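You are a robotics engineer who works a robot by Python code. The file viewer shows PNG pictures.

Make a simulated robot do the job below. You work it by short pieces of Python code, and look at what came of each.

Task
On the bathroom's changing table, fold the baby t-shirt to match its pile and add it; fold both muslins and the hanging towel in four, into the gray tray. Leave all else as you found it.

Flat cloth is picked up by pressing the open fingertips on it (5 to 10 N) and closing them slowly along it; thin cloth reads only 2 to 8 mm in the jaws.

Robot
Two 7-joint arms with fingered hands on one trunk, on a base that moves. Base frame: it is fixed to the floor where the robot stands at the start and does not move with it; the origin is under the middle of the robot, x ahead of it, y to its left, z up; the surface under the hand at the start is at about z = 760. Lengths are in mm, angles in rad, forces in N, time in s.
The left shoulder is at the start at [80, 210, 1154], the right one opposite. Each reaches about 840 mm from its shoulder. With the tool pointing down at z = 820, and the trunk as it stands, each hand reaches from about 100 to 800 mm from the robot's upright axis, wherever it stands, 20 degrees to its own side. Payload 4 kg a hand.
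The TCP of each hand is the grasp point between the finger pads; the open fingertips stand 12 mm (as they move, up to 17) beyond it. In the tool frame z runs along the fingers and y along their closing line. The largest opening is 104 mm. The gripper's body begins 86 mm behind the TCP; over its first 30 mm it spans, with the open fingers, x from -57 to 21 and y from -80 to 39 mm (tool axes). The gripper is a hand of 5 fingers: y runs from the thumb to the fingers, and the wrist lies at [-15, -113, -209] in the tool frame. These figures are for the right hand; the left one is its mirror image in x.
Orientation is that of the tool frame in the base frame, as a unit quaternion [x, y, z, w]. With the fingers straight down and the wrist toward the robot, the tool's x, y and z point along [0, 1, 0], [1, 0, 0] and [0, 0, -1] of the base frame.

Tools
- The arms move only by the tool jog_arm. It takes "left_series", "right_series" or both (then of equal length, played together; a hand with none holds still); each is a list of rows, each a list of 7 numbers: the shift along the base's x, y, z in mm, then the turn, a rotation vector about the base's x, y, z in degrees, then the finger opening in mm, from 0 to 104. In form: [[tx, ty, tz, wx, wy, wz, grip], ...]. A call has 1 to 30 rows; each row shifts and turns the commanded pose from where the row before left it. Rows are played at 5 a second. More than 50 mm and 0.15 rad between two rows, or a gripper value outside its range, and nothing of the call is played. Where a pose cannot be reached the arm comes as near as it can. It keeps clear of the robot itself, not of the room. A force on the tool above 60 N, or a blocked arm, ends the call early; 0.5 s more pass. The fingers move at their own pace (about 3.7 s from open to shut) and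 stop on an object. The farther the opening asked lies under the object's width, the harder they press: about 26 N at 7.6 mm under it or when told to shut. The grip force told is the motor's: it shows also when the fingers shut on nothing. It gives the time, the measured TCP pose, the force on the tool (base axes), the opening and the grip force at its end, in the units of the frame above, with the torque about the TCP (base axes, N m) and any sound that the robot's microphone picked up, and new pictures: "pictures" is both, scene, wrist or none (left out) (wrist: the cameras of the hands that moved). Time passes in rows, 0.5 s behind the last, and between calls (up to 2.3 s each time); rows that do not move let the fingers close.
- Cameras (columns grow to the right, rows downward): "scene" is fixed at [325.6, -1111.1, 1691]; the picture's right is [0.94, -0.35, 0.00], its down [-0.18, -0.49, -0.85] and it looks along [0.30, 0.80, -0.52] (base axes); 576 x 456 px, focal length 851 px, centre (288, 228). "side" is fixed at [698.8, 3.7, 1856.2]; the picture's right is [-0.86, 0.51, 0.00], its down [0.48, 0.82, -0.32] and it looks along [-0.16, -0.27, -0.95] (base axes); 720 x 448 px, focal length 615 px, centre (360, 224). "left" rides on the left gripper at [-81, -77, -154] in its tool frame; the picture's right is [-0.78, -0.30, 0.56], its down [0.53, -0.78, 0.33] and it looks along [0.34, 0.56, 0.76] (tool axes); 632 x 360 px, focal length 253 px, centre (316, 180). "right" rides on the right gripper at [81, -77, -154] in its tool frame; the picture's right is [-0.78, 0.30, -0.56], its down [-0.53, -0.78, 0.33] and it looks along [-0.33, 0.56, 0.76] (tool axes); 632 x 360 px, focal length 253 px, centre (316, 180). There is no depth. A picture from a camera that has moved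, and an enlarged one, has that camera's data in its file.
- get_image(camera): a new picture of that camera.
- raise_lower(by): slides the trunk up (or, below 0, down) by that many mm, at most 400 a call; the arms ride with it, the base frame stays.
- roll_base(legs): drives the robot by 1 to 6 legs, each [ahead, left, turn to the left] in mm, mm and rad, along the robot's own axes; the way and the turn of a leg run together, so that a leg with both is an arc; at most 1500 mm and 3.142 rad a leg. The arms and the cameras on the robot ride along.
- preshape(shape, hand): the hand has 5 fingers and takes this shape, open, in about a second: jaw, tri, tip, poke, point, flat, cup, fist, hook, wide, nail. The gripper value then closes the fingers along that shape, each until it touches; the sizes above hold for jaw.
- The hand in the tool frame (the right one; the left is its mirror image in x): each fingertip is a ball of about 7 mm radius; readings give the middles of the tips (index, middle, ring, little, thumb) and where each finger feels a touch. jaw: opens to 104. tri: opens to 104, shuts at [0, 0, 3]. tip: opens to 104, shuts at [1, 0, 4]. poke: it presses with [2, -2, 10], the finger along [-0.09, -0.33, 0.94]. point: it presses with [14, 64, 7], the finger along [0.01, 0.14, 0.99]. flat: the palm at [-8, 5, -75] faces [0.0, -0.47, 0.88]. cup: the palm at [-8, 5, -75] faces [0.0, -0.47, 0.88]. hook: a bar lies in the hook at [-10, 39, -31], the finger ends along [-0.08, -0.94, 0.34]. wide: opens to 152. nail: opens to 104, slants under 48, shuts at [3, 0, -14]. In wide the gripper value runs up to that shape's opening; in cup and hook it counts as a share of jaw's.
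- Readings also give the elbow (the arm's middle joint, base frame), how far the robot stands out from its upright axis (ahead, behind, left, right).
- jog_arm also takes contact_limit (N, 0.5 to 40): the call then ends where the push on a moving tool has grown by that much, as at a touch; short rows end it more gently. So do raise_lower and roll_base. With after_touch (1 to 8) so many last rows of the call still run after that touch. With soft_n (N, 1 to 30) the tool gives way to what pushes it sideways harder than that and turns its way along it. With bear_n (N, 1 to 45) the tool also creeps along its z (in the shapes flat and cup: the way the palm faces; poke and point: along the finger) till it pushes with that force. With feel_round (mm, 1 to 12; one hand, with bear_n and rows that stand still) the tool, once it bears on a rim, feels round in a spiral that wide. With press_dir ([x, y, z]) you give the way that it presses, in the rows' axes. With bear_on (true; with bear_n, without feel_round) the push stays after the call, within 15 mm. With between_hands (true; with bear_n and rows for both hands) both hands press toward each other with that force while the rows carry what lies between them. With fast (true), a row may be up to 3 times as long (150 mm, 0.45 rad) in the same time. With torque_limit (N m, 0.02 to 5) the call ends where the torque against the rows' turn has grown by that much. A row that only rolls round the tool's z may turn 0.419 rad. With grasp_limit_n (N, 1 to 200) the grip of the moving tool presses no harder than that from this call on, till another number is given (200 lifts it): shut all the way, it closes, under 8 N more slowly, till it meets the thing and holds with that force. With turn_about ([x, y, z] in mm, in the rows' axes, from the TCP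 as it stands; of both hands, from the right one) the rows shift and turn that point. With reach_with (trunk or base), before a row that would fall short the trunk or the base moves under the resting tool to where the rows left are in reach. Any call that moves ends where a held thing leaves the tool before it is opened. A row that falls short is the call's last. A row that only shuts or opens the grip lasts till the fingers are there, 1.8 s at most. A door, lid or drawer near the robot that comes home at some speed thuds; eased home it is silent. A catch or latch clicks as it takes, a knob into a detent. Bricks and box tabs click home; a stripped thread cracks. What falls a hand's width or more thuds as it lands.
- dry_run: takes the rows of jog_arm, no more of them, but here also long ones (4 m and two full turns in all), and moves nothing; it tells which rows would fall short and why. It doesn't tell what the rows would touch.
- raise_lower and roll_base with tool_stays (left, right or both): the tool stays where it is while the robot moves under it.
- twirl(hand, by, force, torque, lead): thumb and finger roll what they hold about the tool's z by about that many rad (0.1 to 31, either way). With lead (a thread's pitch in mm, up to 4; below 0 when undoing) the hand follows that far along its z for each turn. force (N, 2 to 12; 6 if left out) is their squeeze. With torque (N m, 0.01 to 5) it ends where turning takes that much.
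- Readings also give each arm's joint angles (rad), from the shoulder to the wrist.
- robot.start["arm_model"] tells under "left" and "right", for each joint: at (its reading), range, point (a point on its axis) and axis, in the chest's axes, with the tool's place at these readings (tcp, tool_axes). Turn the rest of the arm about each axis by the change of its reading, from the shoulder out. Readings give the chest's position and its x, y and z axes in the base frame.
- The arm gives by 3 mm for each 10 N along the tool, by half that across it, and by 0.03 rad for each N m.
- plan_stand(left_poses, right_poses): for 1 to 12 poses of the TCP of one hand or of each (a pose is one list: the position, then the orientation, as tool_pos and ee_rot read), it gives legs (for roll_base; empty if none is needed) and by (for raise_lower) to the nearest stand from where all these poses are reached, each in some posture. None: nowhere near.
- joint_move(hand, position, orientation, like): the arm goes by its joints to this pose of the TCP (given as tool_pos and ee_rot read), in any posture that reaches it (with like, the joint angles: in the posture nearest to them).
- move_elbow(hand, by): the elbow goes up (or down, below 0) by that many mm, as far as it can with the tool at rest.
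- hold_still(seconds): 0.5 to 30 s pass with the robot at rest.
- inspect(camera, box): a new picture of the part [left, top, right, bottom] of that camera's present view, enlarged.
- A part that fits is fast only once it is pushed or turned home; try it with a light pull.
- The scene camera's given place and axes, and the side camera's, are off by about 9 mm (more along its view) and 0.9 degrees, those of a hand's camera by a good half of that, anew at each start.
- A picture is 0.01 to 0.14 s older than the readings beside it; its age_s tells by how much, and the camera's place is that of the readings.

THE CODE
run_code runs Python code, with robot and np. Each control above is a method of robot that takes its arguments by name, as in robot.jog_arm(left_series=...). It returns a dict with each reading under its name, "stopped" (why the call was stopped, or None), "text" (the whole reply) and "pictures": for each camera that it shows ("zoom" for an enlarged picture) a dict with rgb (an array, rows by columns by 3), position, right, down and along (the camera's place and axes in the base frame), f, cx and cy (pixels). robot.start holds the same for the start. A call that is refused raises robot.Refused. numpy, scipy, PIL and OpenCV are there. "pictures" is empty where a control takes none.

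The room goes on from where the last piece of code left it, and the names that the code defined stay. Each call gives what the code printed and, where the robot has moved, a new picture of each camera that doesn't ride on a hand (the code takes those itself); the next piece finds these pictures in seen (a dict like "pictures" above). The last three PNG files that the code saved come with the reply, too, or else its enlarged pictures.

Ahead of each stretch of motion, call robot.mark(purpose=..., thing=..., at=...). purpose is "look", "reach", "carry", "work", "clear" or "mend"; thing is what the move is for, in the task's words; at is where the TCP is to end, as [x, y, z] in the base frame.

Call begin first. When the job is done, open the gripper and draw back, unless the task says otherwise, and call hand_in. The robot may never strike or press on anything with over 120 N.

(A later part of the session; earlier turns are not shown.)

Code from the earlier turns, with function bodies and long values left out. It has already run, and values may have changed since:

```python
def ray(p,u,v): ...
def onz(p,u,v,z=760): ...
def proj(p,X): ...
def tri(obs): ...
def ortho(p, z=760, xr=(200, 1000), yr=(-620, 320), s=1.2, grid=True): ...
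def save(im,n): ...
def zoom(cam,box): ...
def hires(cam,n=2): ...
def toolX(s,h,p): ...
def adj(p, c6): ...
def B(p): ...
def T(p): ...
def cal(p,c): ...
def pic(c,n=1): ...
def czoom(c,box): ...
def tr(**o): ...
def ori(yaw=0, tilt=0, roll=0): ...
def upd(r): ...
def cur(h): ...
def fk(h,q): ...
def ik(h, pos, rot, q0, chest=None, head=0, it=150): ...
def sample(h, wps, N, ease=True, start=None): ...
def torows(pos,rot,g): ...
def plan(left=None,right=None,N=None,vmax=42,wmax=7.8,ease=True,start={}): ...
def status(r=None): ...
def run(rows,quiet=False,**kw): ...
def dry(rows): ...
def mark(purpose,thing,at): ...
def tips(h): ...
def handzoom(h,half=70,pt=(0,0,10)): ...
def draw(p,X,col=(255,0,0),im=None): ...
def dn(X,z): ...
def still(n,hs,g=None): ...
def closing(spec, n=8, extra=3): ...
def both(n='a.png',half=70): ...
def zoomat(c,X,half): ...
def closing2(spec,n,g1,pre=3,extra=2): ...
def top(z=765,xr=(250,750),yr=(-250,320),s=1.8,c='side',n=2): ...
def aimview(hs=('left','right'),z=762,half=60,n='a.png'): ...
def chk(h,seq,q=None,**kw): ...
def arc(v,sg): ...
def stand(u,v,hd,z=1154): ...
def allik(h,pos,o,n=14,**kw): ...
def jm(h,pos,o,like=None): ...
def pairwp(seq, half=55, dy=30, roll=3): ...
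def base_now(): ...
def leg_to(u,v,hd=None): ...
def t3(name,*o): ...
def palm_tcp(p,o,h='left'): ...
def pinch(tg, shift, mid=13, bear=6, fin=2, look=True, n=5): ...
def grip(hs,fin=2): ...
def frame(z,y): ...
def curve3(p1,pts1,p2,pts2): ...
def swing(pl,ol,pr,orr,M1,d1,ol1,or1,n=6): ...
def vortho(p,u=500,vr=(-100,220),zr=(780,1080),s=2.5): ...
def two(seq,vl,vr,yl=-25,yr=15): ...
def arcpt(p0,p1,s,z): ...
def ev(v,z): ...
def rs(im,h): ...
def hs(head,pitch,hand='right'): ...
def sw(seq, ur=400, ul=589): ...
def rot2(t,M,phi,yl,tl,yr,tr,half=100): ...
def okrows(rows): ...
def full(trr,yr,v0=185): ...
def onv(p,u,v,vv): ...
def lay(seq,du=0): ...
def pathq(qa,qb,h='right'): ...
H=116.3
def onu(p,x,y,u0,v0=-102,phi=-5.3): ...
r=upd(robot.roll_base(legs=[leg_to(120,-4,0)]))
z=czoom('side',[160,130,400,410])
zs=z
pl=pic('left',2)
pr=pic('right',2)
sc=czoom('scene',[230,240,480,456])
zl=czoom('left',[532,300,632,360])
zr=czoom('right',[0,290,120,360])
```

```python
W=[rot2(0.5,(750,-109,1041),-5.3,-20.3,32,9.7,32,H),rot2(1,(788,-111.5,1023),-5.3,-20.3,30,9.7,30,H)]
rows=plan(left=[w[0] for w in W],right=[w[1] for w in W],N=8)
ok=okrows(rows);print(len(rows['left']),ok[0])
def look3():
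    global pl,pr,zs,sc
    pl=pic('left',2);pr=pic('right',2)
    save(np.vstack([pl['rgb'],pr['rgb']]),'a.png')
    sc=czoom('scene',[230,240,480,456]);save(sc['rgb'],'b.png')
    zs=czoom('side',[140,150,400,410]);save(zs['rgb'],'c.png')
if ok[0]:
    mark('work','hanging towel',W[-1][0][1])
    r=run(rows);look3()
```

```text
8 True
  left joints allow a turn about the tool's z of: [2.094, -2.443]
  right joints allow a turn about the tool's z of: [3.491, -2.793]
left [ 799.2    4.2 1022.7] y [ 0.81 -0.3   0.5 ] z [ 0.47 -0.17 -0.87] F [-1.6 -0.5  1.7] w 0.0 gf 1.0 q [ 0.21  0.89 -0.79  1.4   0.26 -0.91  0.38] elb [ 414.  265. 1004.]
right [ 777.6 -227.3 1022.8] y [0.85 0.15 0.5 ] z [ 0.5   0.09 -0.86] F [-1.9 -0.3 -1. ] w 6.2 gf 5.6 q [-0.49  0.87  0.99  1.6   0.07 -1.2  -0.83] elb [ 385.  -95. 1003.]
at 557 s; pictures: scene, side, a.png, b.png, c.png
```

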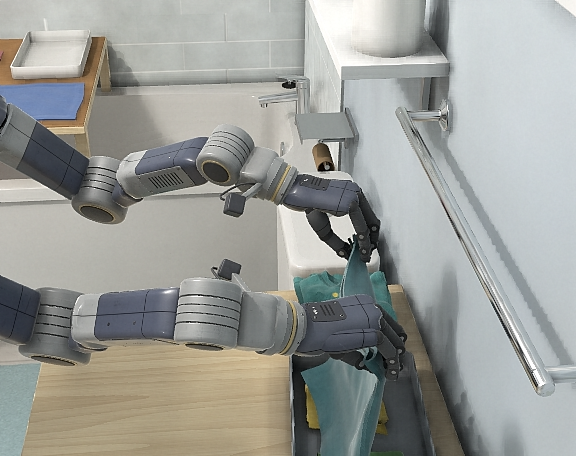

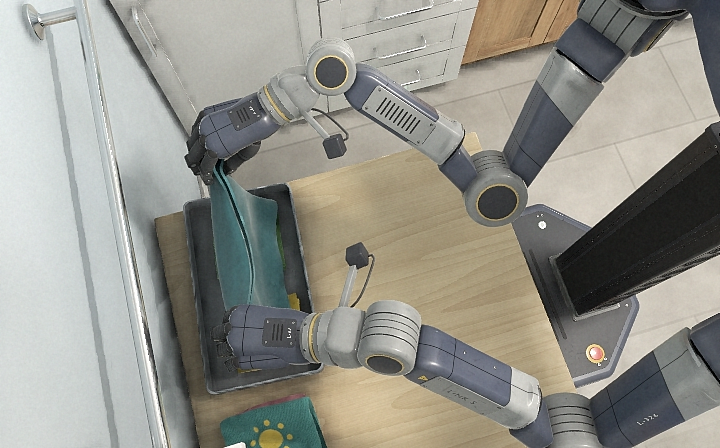

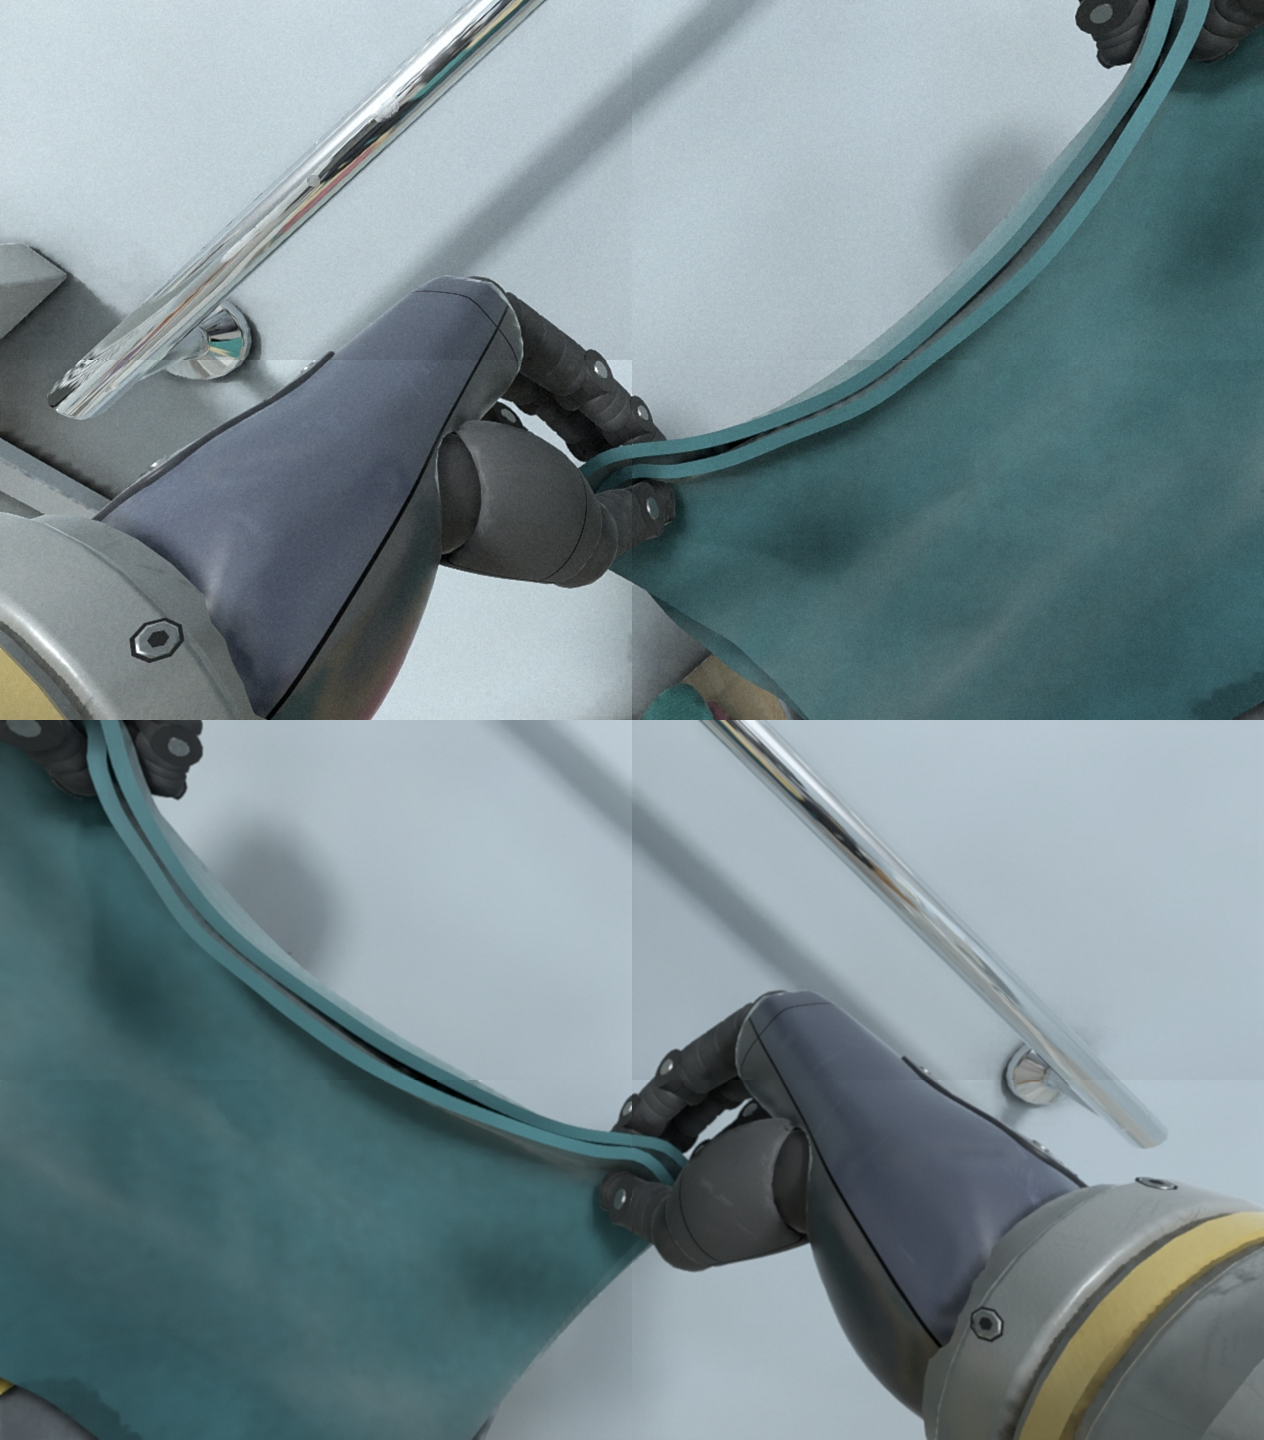

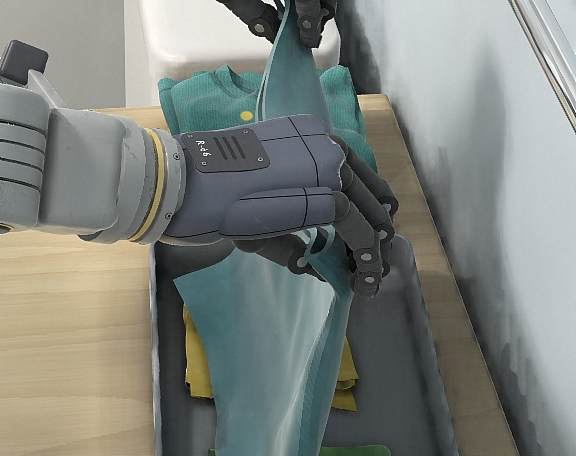

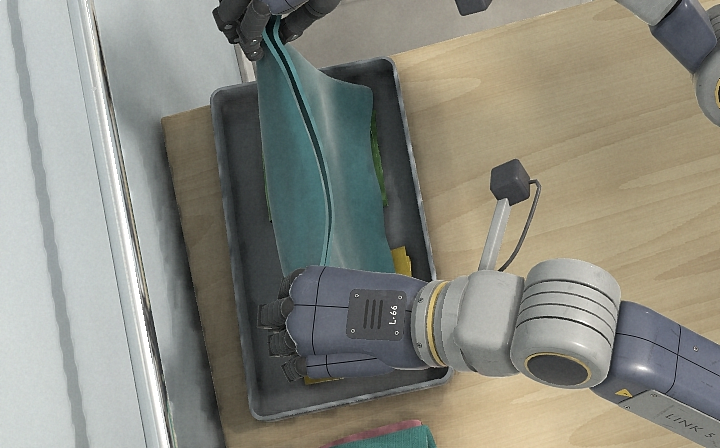

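```python
print('side hem',[onz(zs,*q,790).round(0) for q in [(371,88),(371,125),(378,180),(386,220),(392,255)]])
print('scene hem',[onz(sc,*q,792).round(0) for q in [(175,279),(186,310),(205,355),(215,410),(217,450)]])
print('left edge',[onz(sc,*q,795).round(0) for q in [(200,270),(225,258)]])
print('rim',[onz(zs,*q,798).round(0) for q in [(392,58),(212,92),(250,420),(453,378)]])
save(top(790,(660,920),(-320,100),2.4),'a.png')
```

```text
side hem [array([ 708., -252.,  790.]), array([ 718., -211.,  790.]), array([ 726., -151.,  790.]), array([ 729., -107.,  790.]), array([732., -70., 790.])]
scene hem [array([718.,  23., 792.]), array([722., -12., 792.]), array([730., -59., 792.]), array([ 730., -113.,  792.]), array([ 726., -149.,  792.])]
left edge [array([738.,  27., 795.]), array([758.,  39., 795.])]
rim [array([ 678., -276.,  798.]), array([ 871., -293.,  798.]), array([904.,  49., 798.]), array([705.,  67., 798.])]
at 557 s; pictures: a.png
```

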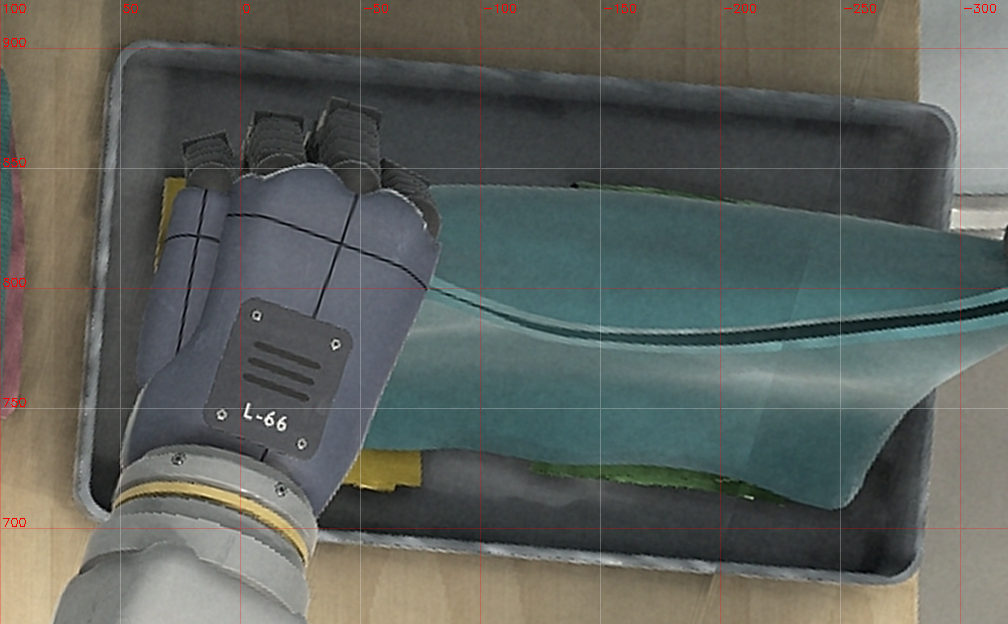

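```python
def vm(u): return -112-0.092*(u-790)
path=[(0.2,822,975,30),(0.4,846,928,28),(0.58,836,893,30),(0.8,795,868,36),(1,760,836,41)]
W=[rot2(t,(u,vm(u),z),-5.3,-20.3,tl,9.7,tl,H) for t,u,z,tl in path]
rows=plan(left=[w[0] for w in W],right=[w[1] for w in W],N=22)
ok=okrows(rows);print(len(rows['left']),ok)
if ok[0]:
    mark('work','hanging towel',W[-1][0][1])
    r=run(rows);look3();print(tips('left'),tips('right'))
    save(top(800,(660,920),(-320,100),2.4),'c.png')
```

```text
22 (True, 'every row is in reach\nleft fingertips at the last pose, as now bent (base frame): [[752.0, -186.0, 837.0], [761.0, -171.0, 837.0], [766.0, -153.0, 837.0], [769.0, -137.0, 847.0], [744.0, -173.0, 826.0]]\nright fingertips at the last pose, as now bent (base fram')
  left joints allow a turn about the tool's z of: [5.585, 0.0]
  right joints allow a turn about the tool's z of: [5.76, -4.887]
left [769.9   6.4 837. ] y [ 0.71 -0.27  0.66] z [ 0.62 -0.22 -0.76] F [-0.2 -0.   2. ] w 0.0 gf 0.5 q [ 0.11  0.38 -0.58  1.19 -0.25 -0.17  0.46] elb [292. 227. 920.]
right [ 749.1 -224.7  837.4] y [0.75 0.12 0.65] z [ 0.64  0.11 -0.76] F [-0.4  0.1 -0.5] w 6.3 gf 5.8 q [-0.64  0.34  1.1   1.36  0.96 -0.61 -1.35] elb [ 258. -146.  919.]
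[[773.39313466  -2.79015194 837.64287612]
 [779.37310284  13.76480595 837.46025716]
 [779.66466913  32.5409527  837.14197678]
 [778.02459675  48.56116449 847.85472512]
 [763.35083876   8.99538723 827.93136957]] [[ 758.20566706 -217.21364883  840.38275654]
 [ 759.29363689 -234.06030765  840.93629803]
 [ 757.4921705  -251.38216801  841.21535475]
 [ 754.11772491 -265.81983088  850.58215824]
 [ 744.39267992 -225.06034222  830.8758754 ]]
at 563 s; pictures: scene, side, a.png, b.png, c.png
```

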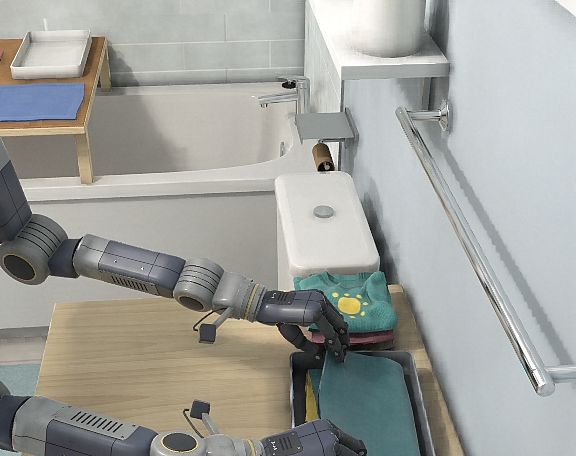

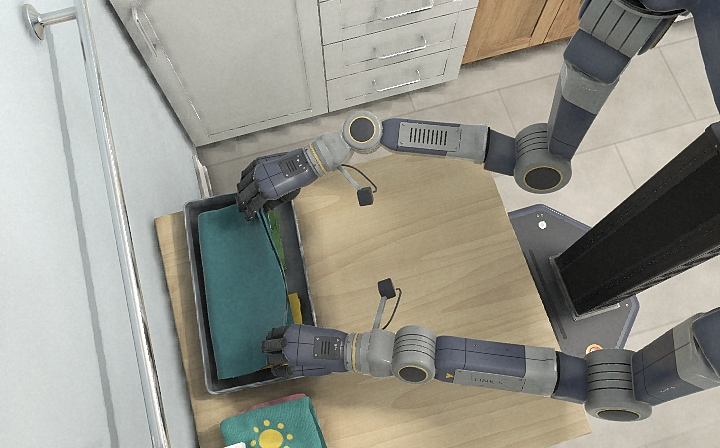

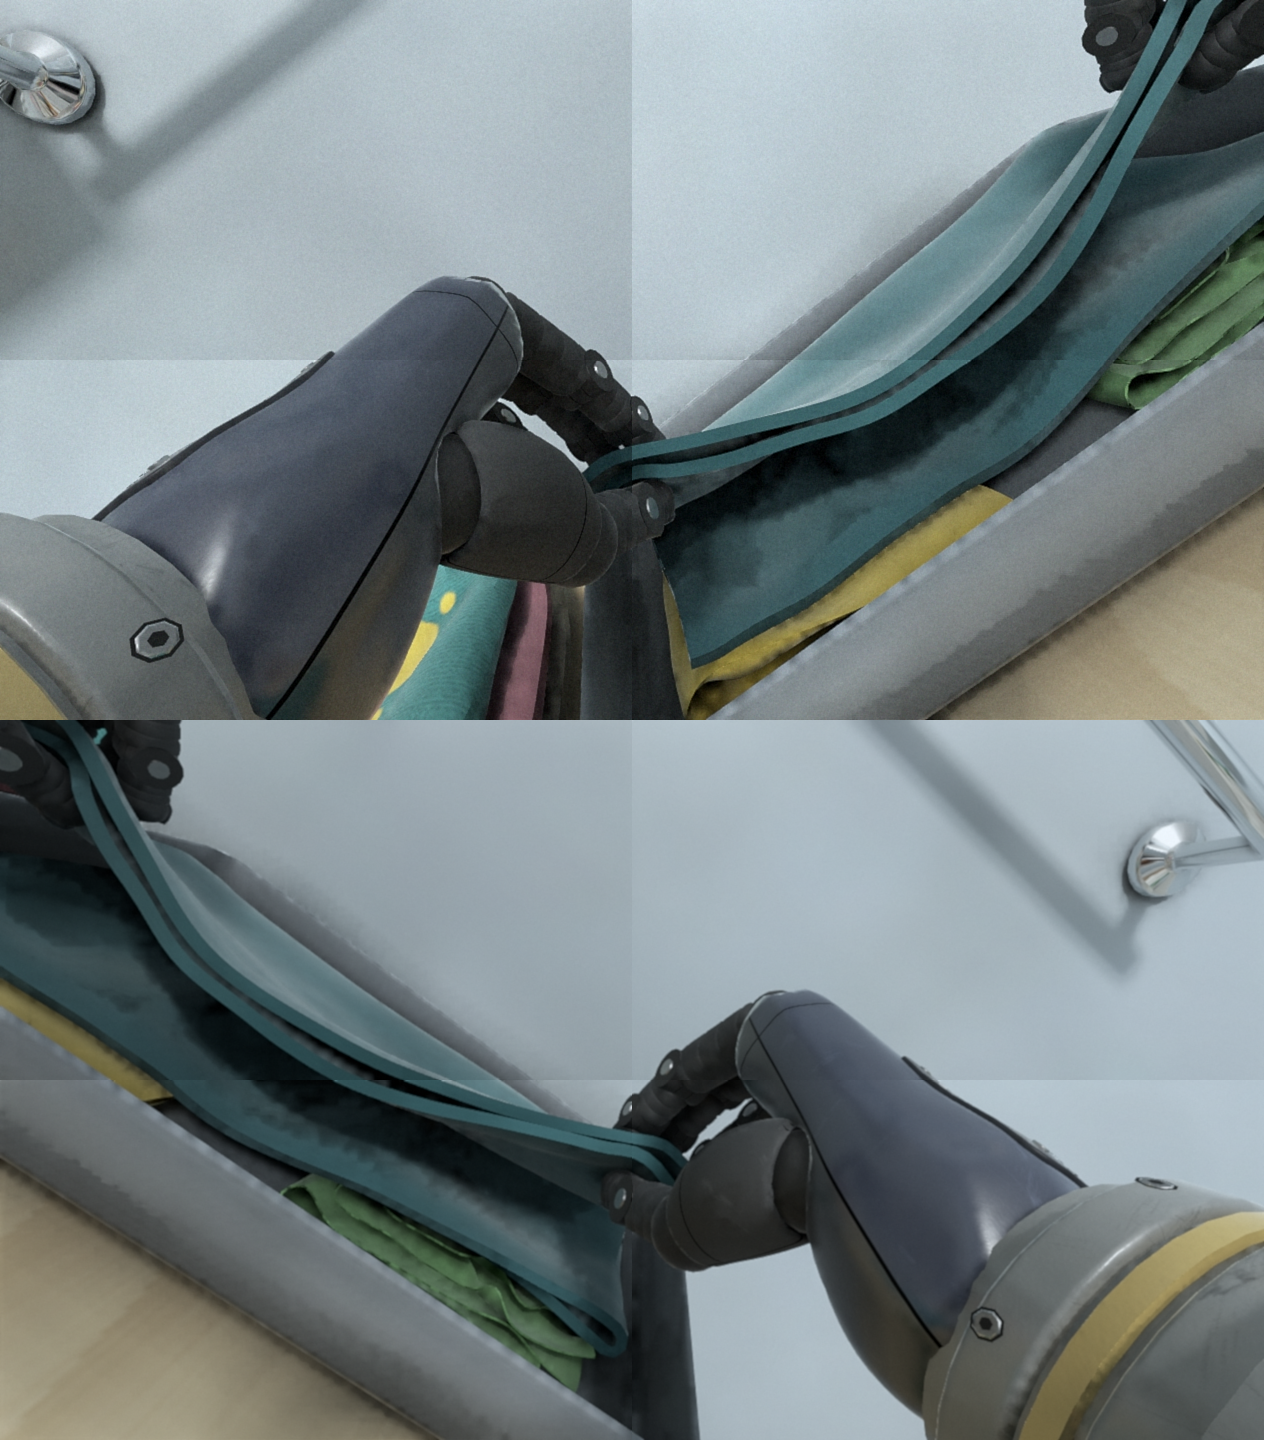

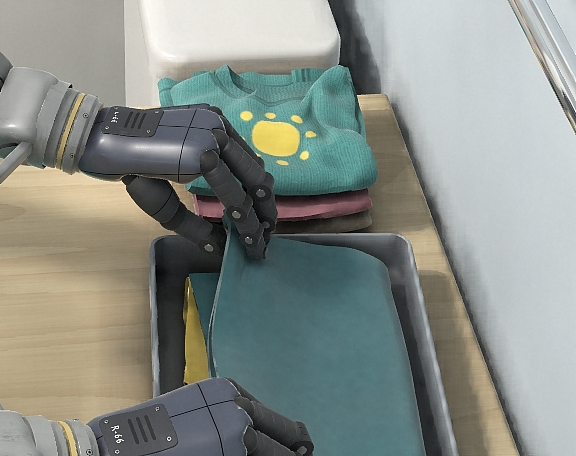

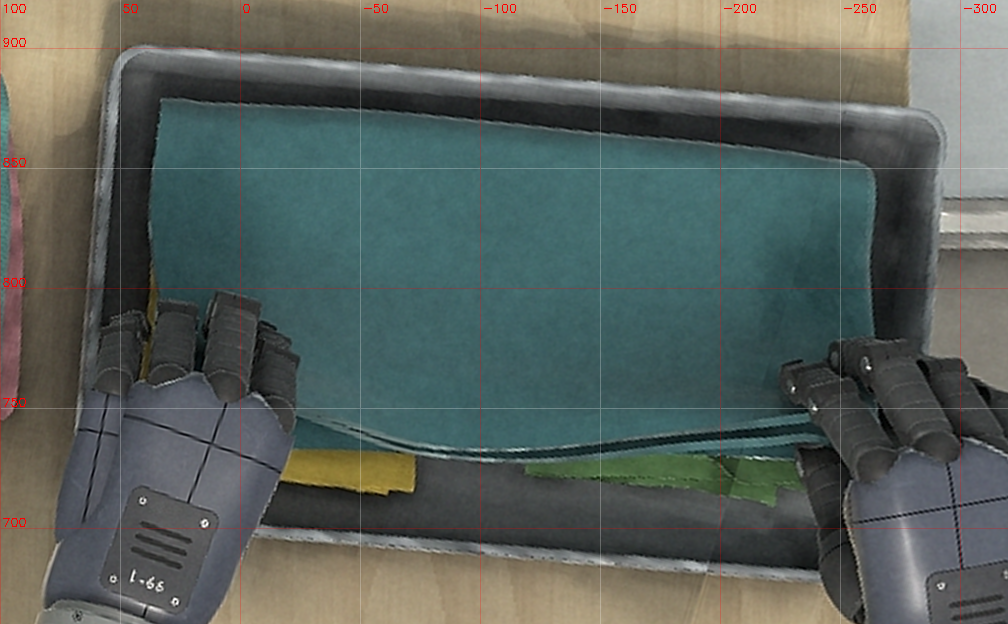

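```python
t3('lower L corner',(pl,693,660),(sc,190,275))
for zz in (782,790):
    print(zz,'L cam',[onz(pl,*q,zz).round(0) for q in [(693,660),(820,590),(950,490),(1100,360),(1200,250)]])
    print(zz,'R cam',[onz(pr,*q,zz).round(0) for q in [(2,250),(165,365),(320,455),(450,525),(560,590),(620,632)]])
print('side lower hem',[onz(zs,*q,788).round(0) for q in []])
zs=czoom('side',[190,170,330,390]);save(zs['rgb'],'c.png')
sc2=czoom('scene',[280,320,430,440]);save(sc2['rgb'],'b.png')
both('a.png',110)
```

```text
lower L corner [730.  27. 791.] [[np.float64(0.0), np.float64(0.0)], [np.float64(-0.0), np.float64(-0.0)]]
782 L cam [array([741.,  30., 782.]), array([730., -17., 782.]), array([728., -69., 782.]), array([ 730., -132.,  782.]), array([ 739., -189.,  782.])]
782 R cam [array([731., -26., 782.]), array([725., -83., 782.]), array([ 727., -136.,  782.]), array([ 731., -186.,  782.]), array([ 733., -235.,  782.]), array([ 730., -263.,  782.])]
790 L cam [array([732.,  28., 790.]), array([721., -17., 790.]), array([719., -65., 790.]), array([ 721., -125.,  790.]), array([ 730., -178.,  790.])]
790 R cam [array([721., -35., 790.]), array([716., -89., 790.]), array([ 717., -138.,  790.]), array([ 721., -185.,  790.]), array([ 722., -230.,  790.]), array([ 720., -257.,  790.])]
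side lower hem []
at 563 s; pictures: c.png, b.png, a.png
```

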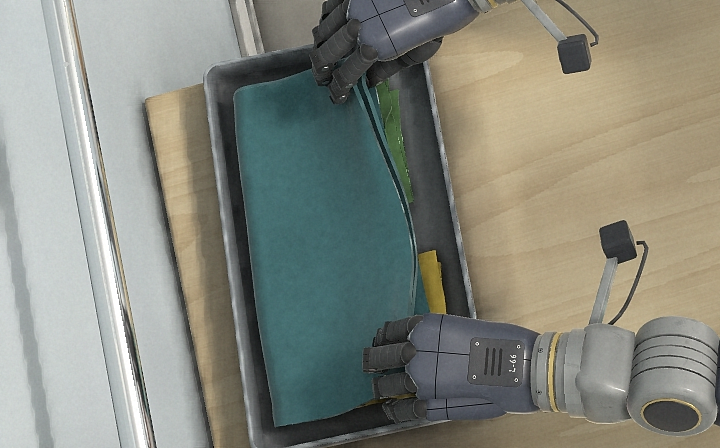

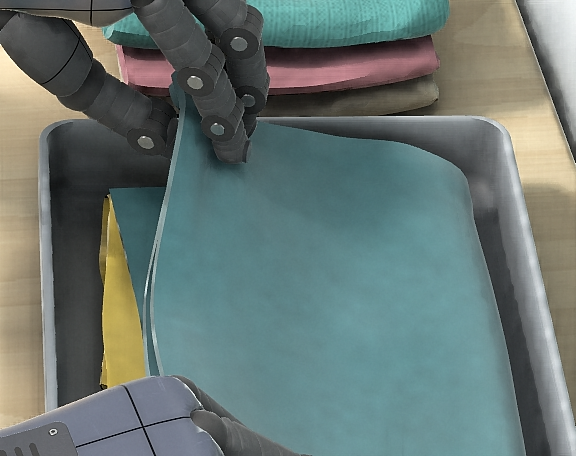

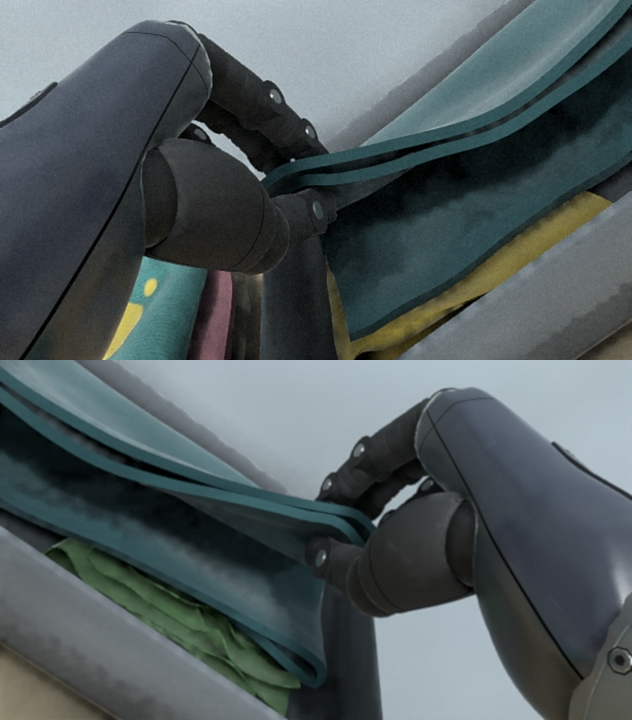

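```python
L=[(1,(759,4,820),ori(-17,42),None)];Rr=[(1,(752,-227,817),ori(13,42),None)]
rows=plan(left=L,right=Rr,N=5)
ok=okrows(rows);print(ok[0])
mark('work','hanging towel',L[0][1])
r=run(rows)
print(tips('left'),tips('right'))
save(top(800,(660,920),(-320,100),2.4),'c.png')
sc2=czoom('scene',[280,320,430,440]);save(sc2['rgb'],'b.png')
both('a.png',110)
```

```text
True
  left joints allow a turn about the tool's z of: [0.0, 0.0]
  right joints allow a turn about the tool's z of: [5.934, -5.061]
left [759.5   3.6 819.5] y [ 0.71 -0.22  0.67] z [ 0.64 -0.2  -0.74] F [-0.3 -1.1  0.7] w 0.0 gf 0.4 q [-0.26  0.3  -0.09  1.16 -0.61 -0.1   0.64] elb [266. 189. 913.]
right [ 752.1 -226.6  816.8] y [0.72 0.17 0.67] z [ 0.65  0.15 -0.74] F [-1.6 -1.4  0.5] w 6.4 gf 5.8 q [-0.53  0.36  1.08  1.24  1.13 -0.7  -1.57] elb [ 272. -151.  921.]
[[763.46433683  -5.3265948  820.32559177]
 [768.47684894  11.5447912  820.02383536]
 [767.68513038  30.30068127 819.45835404]
 [764.926289    46.33001536 829.92493147]
 [752.93236813   5.73305876 810.28459091]] [[ 760.64679402 -218.56069389  820.04052939]
 [ 762.86508485 -235.29767086  820.54330949]
 [ 762.24047158 -252.70329549  820.69851717]
 [ 759.63076433 -267.39508361  829.91322227]
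 [ 747.63399692 -227.26795844  810.16122497]]
at 567 s; pictures: scene, side, c.png, b.png, a.png
```

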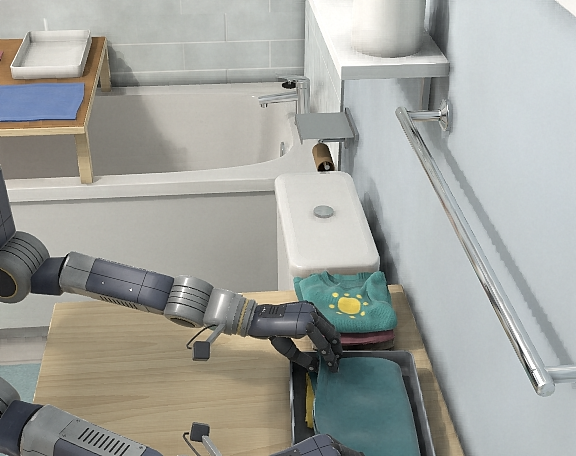

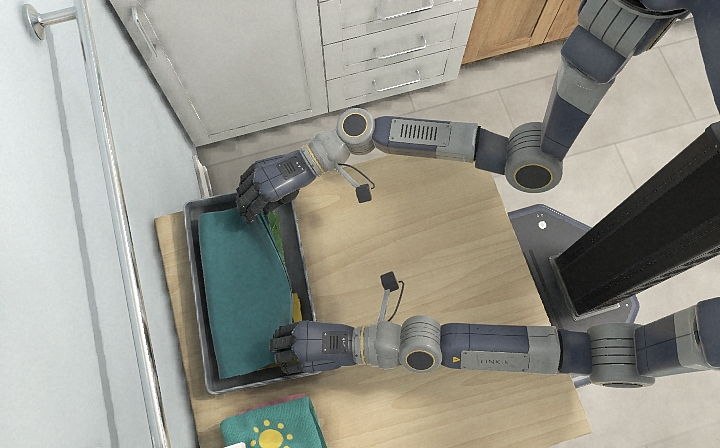

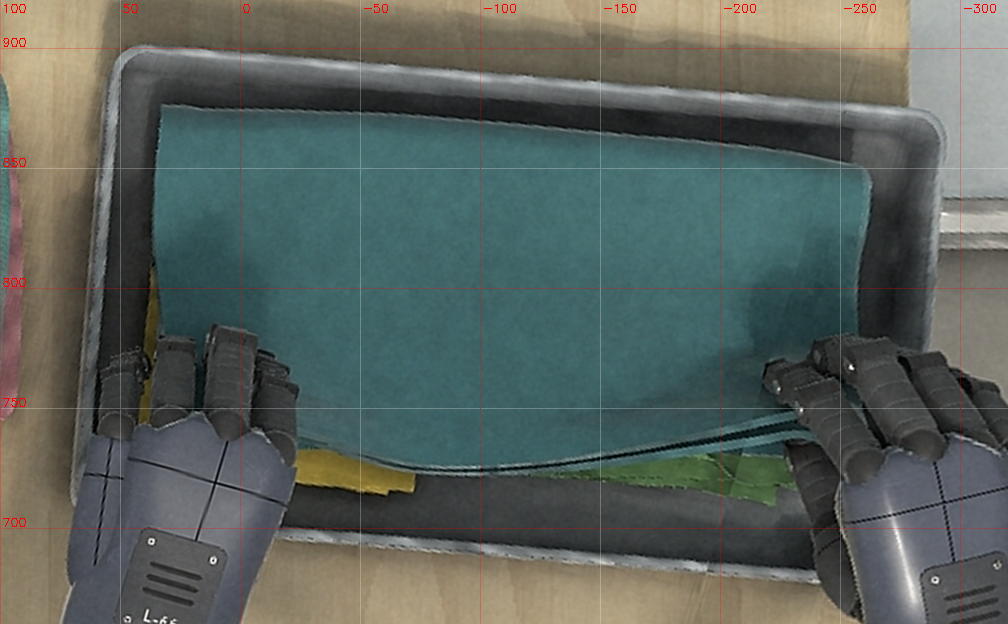

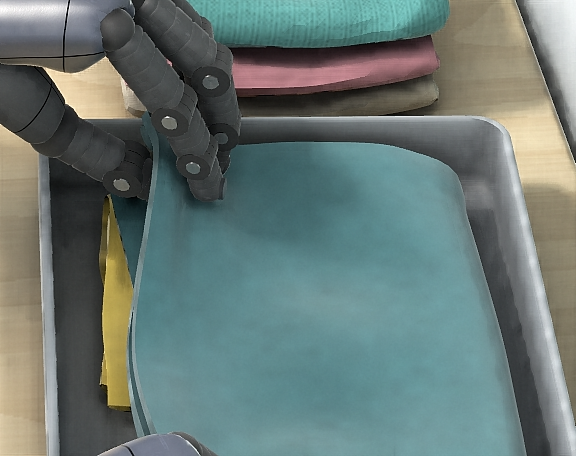

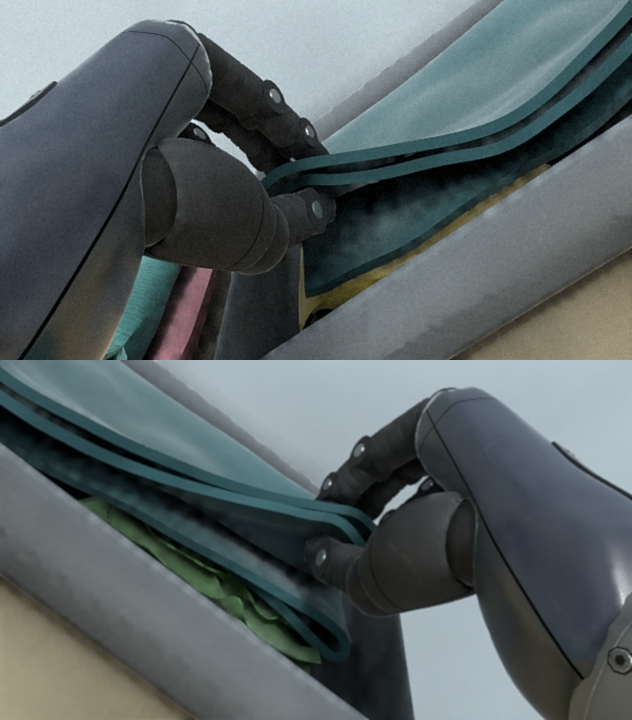

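```python
L=[(0.13,(764,2.5,819),ori(-17,42),2.5),(0.62,(738,8,822),ori(-17,25),34),(0.74,(731,10,826),ori(-17,24),40),(1,(724,12,875),ori(-17,24),40)]
Rr=[(0.13,(757,-226,816),ori(13,42),2.5),(0.62,(731,-231,820),ori(13,25),34),(0.74,(724,-233,824),ori(13,24),40),(1,(717,-234,875),ori(13,24),40)]
rows=plan(left=L,right=Rr,N=15,ease=False)
ok=okrows(rows);print(len(rows['left']),ok)
if ok[0]:
    mark('clear','hanging towel',L[-1][1])
    r=run(rows)
    save(top(800,(660,920),(-320,100),2.4),'c.png')
    sc2=czoom('scene',[280,320,430,440]);save(sc2['rgb'],'b.png')
    pl=pic('left',2);pr=pic('right',2)
    save(np.vstack([pl['rgb'],pr['rgb']]),'a.png')
```

```text
15 (True, 'every row is in reach\nleft fingertips at the last pose, as now bent (base frame): [[709.0, -169.0, 874.0], [717.0, -153.0, 873.0], [720.0, -136.0, 875.0], [725.0, -121.0, 887.0], [698.0, -155.0, 868.0]]\nright fingertips at the last pose, as now bent (base fram')
  left joints allow a turn about the tool's z of: [3.316, -2.967]
  right joints allow a turn about the tool's z of: [3.84, -2.793]
left [723.8  12.6 875.9] y [ 0.87 -0.26  0.41] z [ 0.39 -0.12 -0.91] F [-0.5 -0.8  0.6] w 38.9 gf 0.0 q [ 0.07  0.4  -0.55  1.5  -0.04 -0.8   0.29] elb [299. 222. 922.]
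right [ 716.9 -234.3  875.3] y [0.89 0.2  0.41] z [ 0.4   0.09 -0.91] F [-1.9 -1.4  0.6] w 37.9 gf 0.1 q [-0.56  0.46  1.05  1.59  0.36 -1.05 -0.89] elb [ 292. -134.  932.]
at 571 s; pictures: scene, side, c.png, b.png, a.png
```

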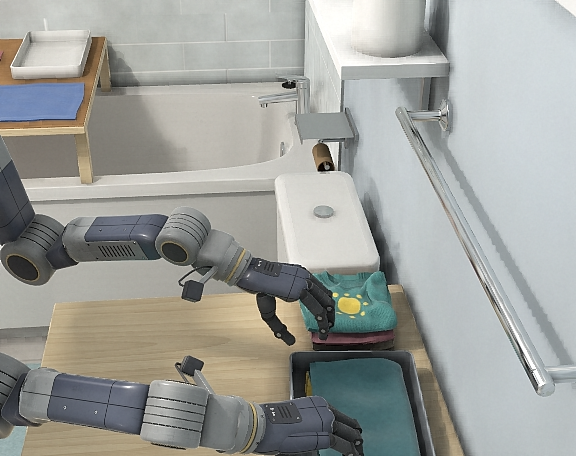

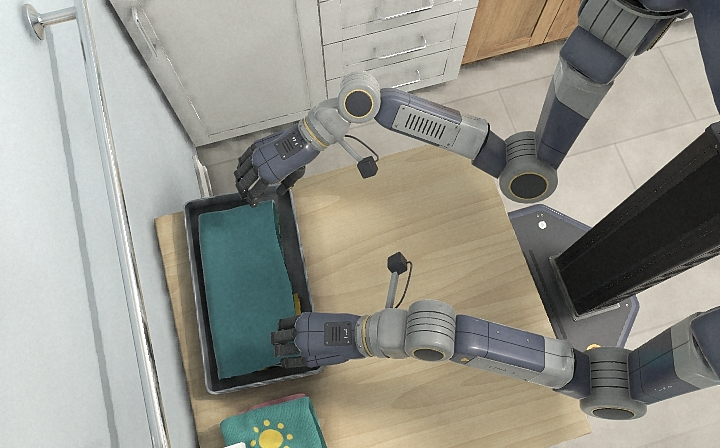

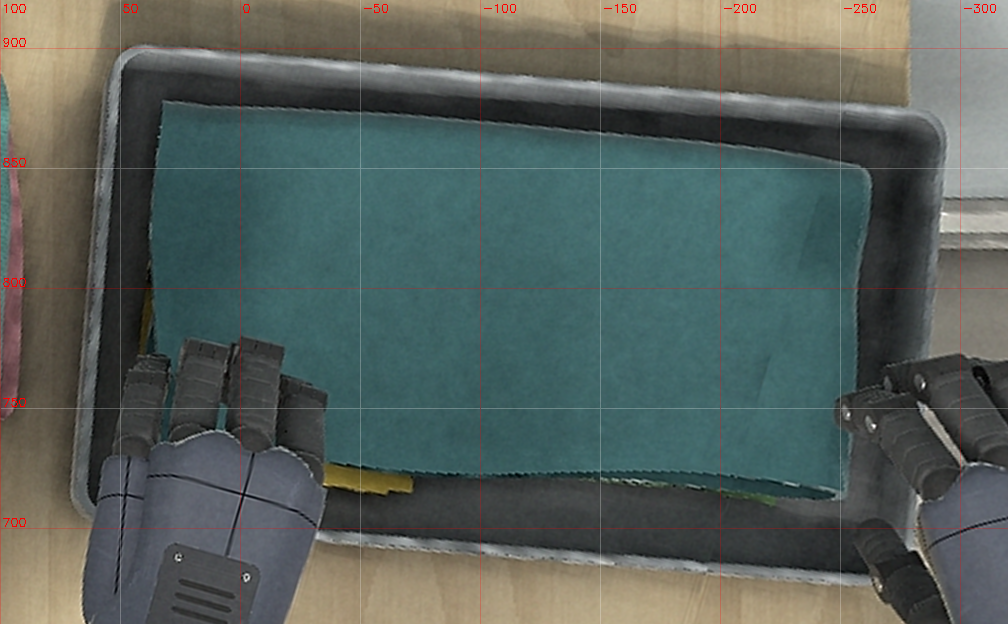

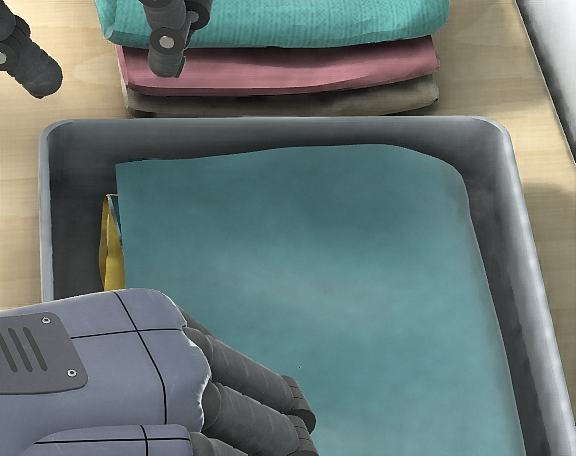

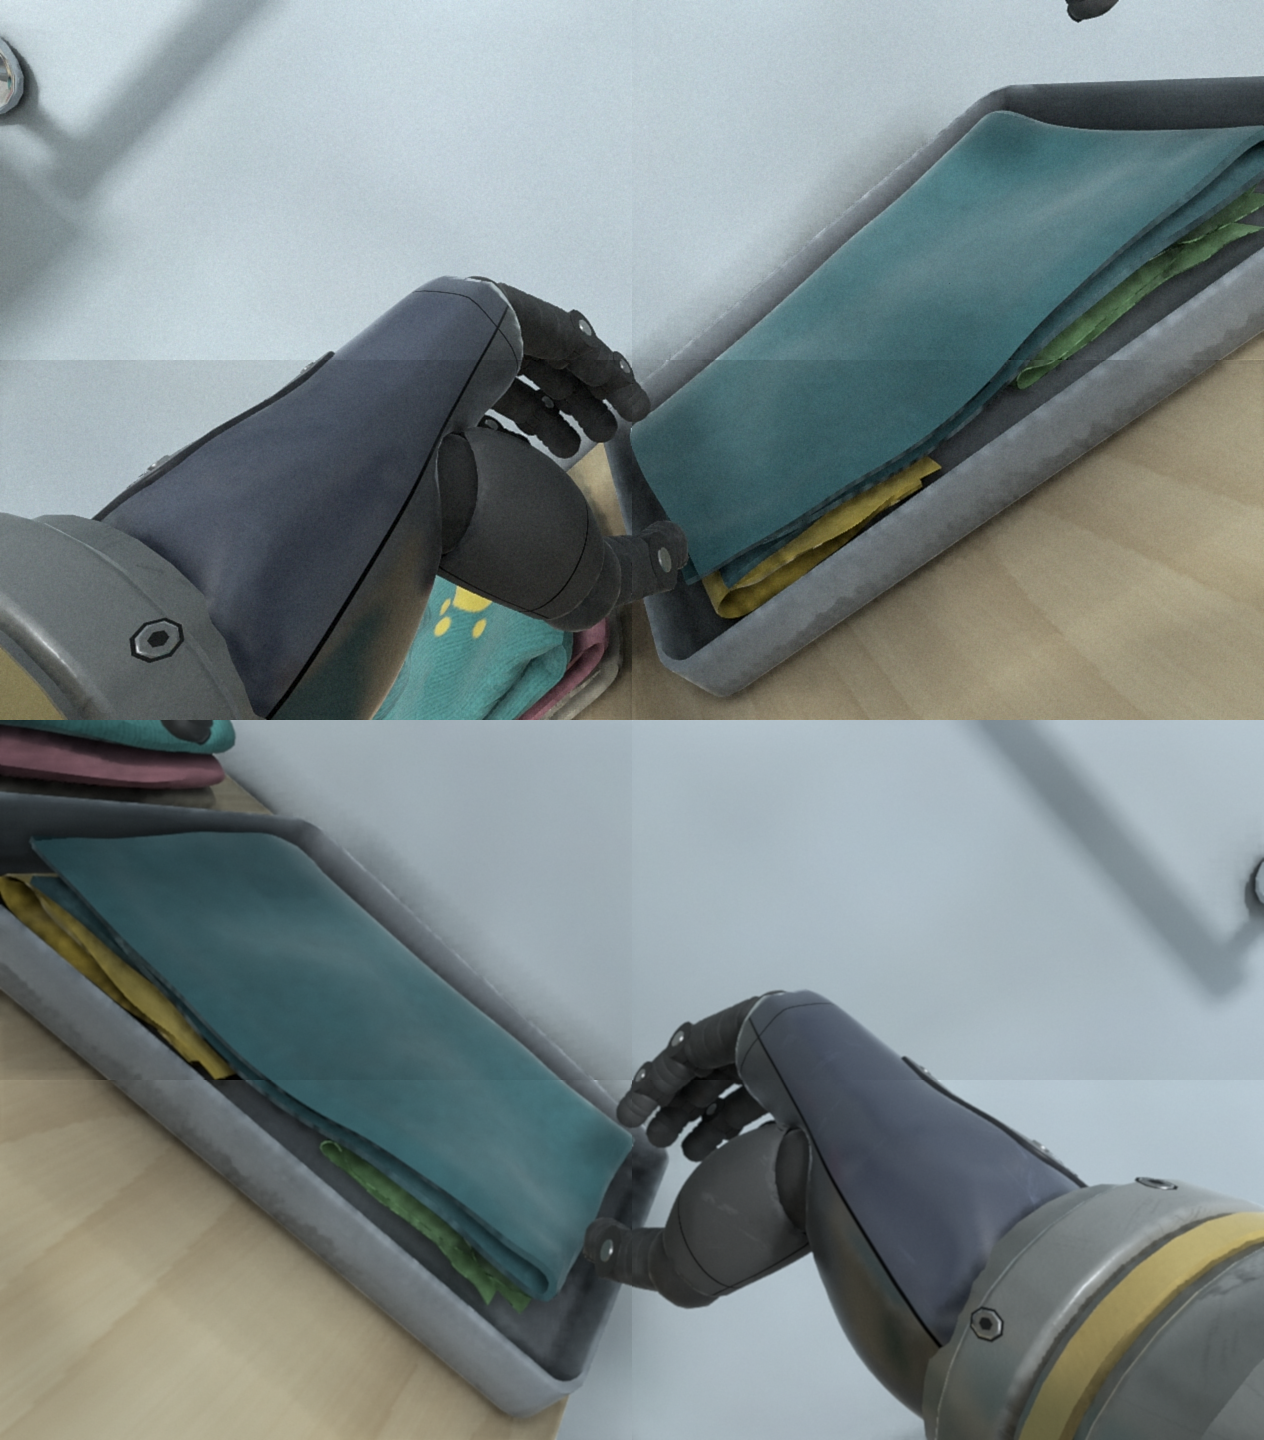

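```python
z1=czoom('left',[310,230,470,330]);z2=czoom('right',[0,30,160,190]);z3=czoom('right',[140,190,320,310])
save(np.vstack([z1['rgb'],z2['rgb'],z3['rgb']]),'a.png')
print(z1['rgb'].shape,z2['rgb'].shape,z3['rgb'].shape)
t3('yellow ridge top',(pr,8,158),(sc2,107,195))
t3('upper L corner',(pr,33,119),(sc2,116,164))
t3('fold L top',(pr,275,116),(sc2,440,157))
```

```text
(360, 632, 3) (360, 632, 3) (360, 632, 3)
yellow ridge top [730.  36. 779.] [[np.float64(-1.0), np.float64(-3.0)], [np.float64(-0.0), np.float64(3.0)]]
upper L corner [732.  30. 803.] [[np.float64(-0.0), np.float64(-0.0)], [np.float64(-0.0), np.float64(0.0)]]
fold L top [874.  46. 784.] [[np.float64(1.0), np.float64(3.0)], [np.float64(-0.0), np.float64(-4.0)]]
at 571 s; pictures: a.png
```

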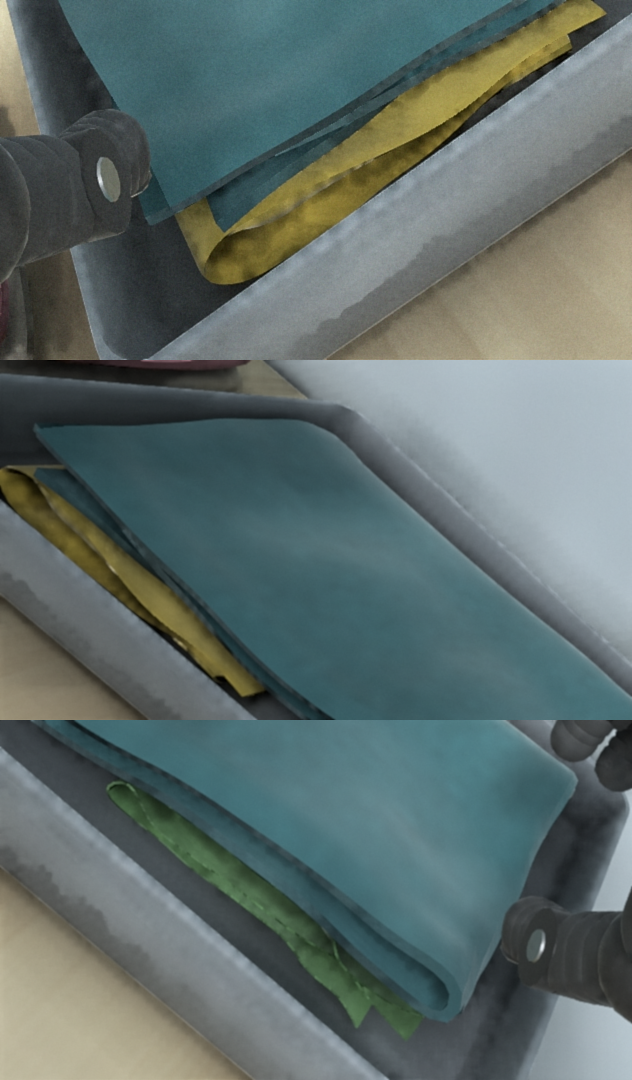

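```python
L=[(0.35,(665,45,905),ori(-14,27),60),(1,(520,170,930),ori(-5,35),100)]
Rr=[(0.35,(660,-232,905),ori(11,27),60),(1,(520,-210,930),ori(5,35),100)]
rows=plan(left=L,right=Rr,N=12)
ok=okrows(rows);print(len(rows['left']),ok)
if ok[0]:
    mark('clear','hanging towel',L[-1][1])
    r=run(rows)
    save(top(800,(640,950),(-320,300),1.8),'c.png')
    sc2=czoom('scene',[270,250,450,400]);save(sc2['rgb'],'b.png')
    pl=pic('left',2);pr=pic('right',2)
    save(np.vstack([pl['rgb'],pr['rgb']]),'a.png')
```

```text
12 (True, 'every row is in reach\nleft fingertips at the last pose, as now bent (base frame): [[567.0, 28.0, 941.0], [572.0, 44.0, 941.0], [575.0, 61.0, 945.0], [575.0, 77.0, 956.0], [525.0, 48.0, 911.0]]\nright fingertips at the last pose, as now bent (base frame): [[480.')
  left joints allow a turn about the tool's z of: [1.571, -0.175]
  right joints allow a turn about the tool's z of: [0.698, -0.698]
left [519.7 169.9 928.7] y [ 0.82 -0.08  0.57] z [ 0.57 -0.05 -0.82] F [-0.5 -0.5  0.6] w 95.9 gf 0.0 q [ 0.14 -0.58 -0.09  2.33  0.26 -0.52 -0.32] elb [ 18. 184. 965.]
right [ 519.9 -210.6  928.7] y [0.82 0.07 0.57] z [ 0.57  0.05 -0.82] F [-2.1 -0.4  0.4] w 95.5 gf 0.0 q [-0.49 -0.65  0.44  2.31  0.1  -0.45  0.16] elb [  18. -298.  976.]
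at 575 s; pictures: scene, side, c.png, b.png, a.png
```

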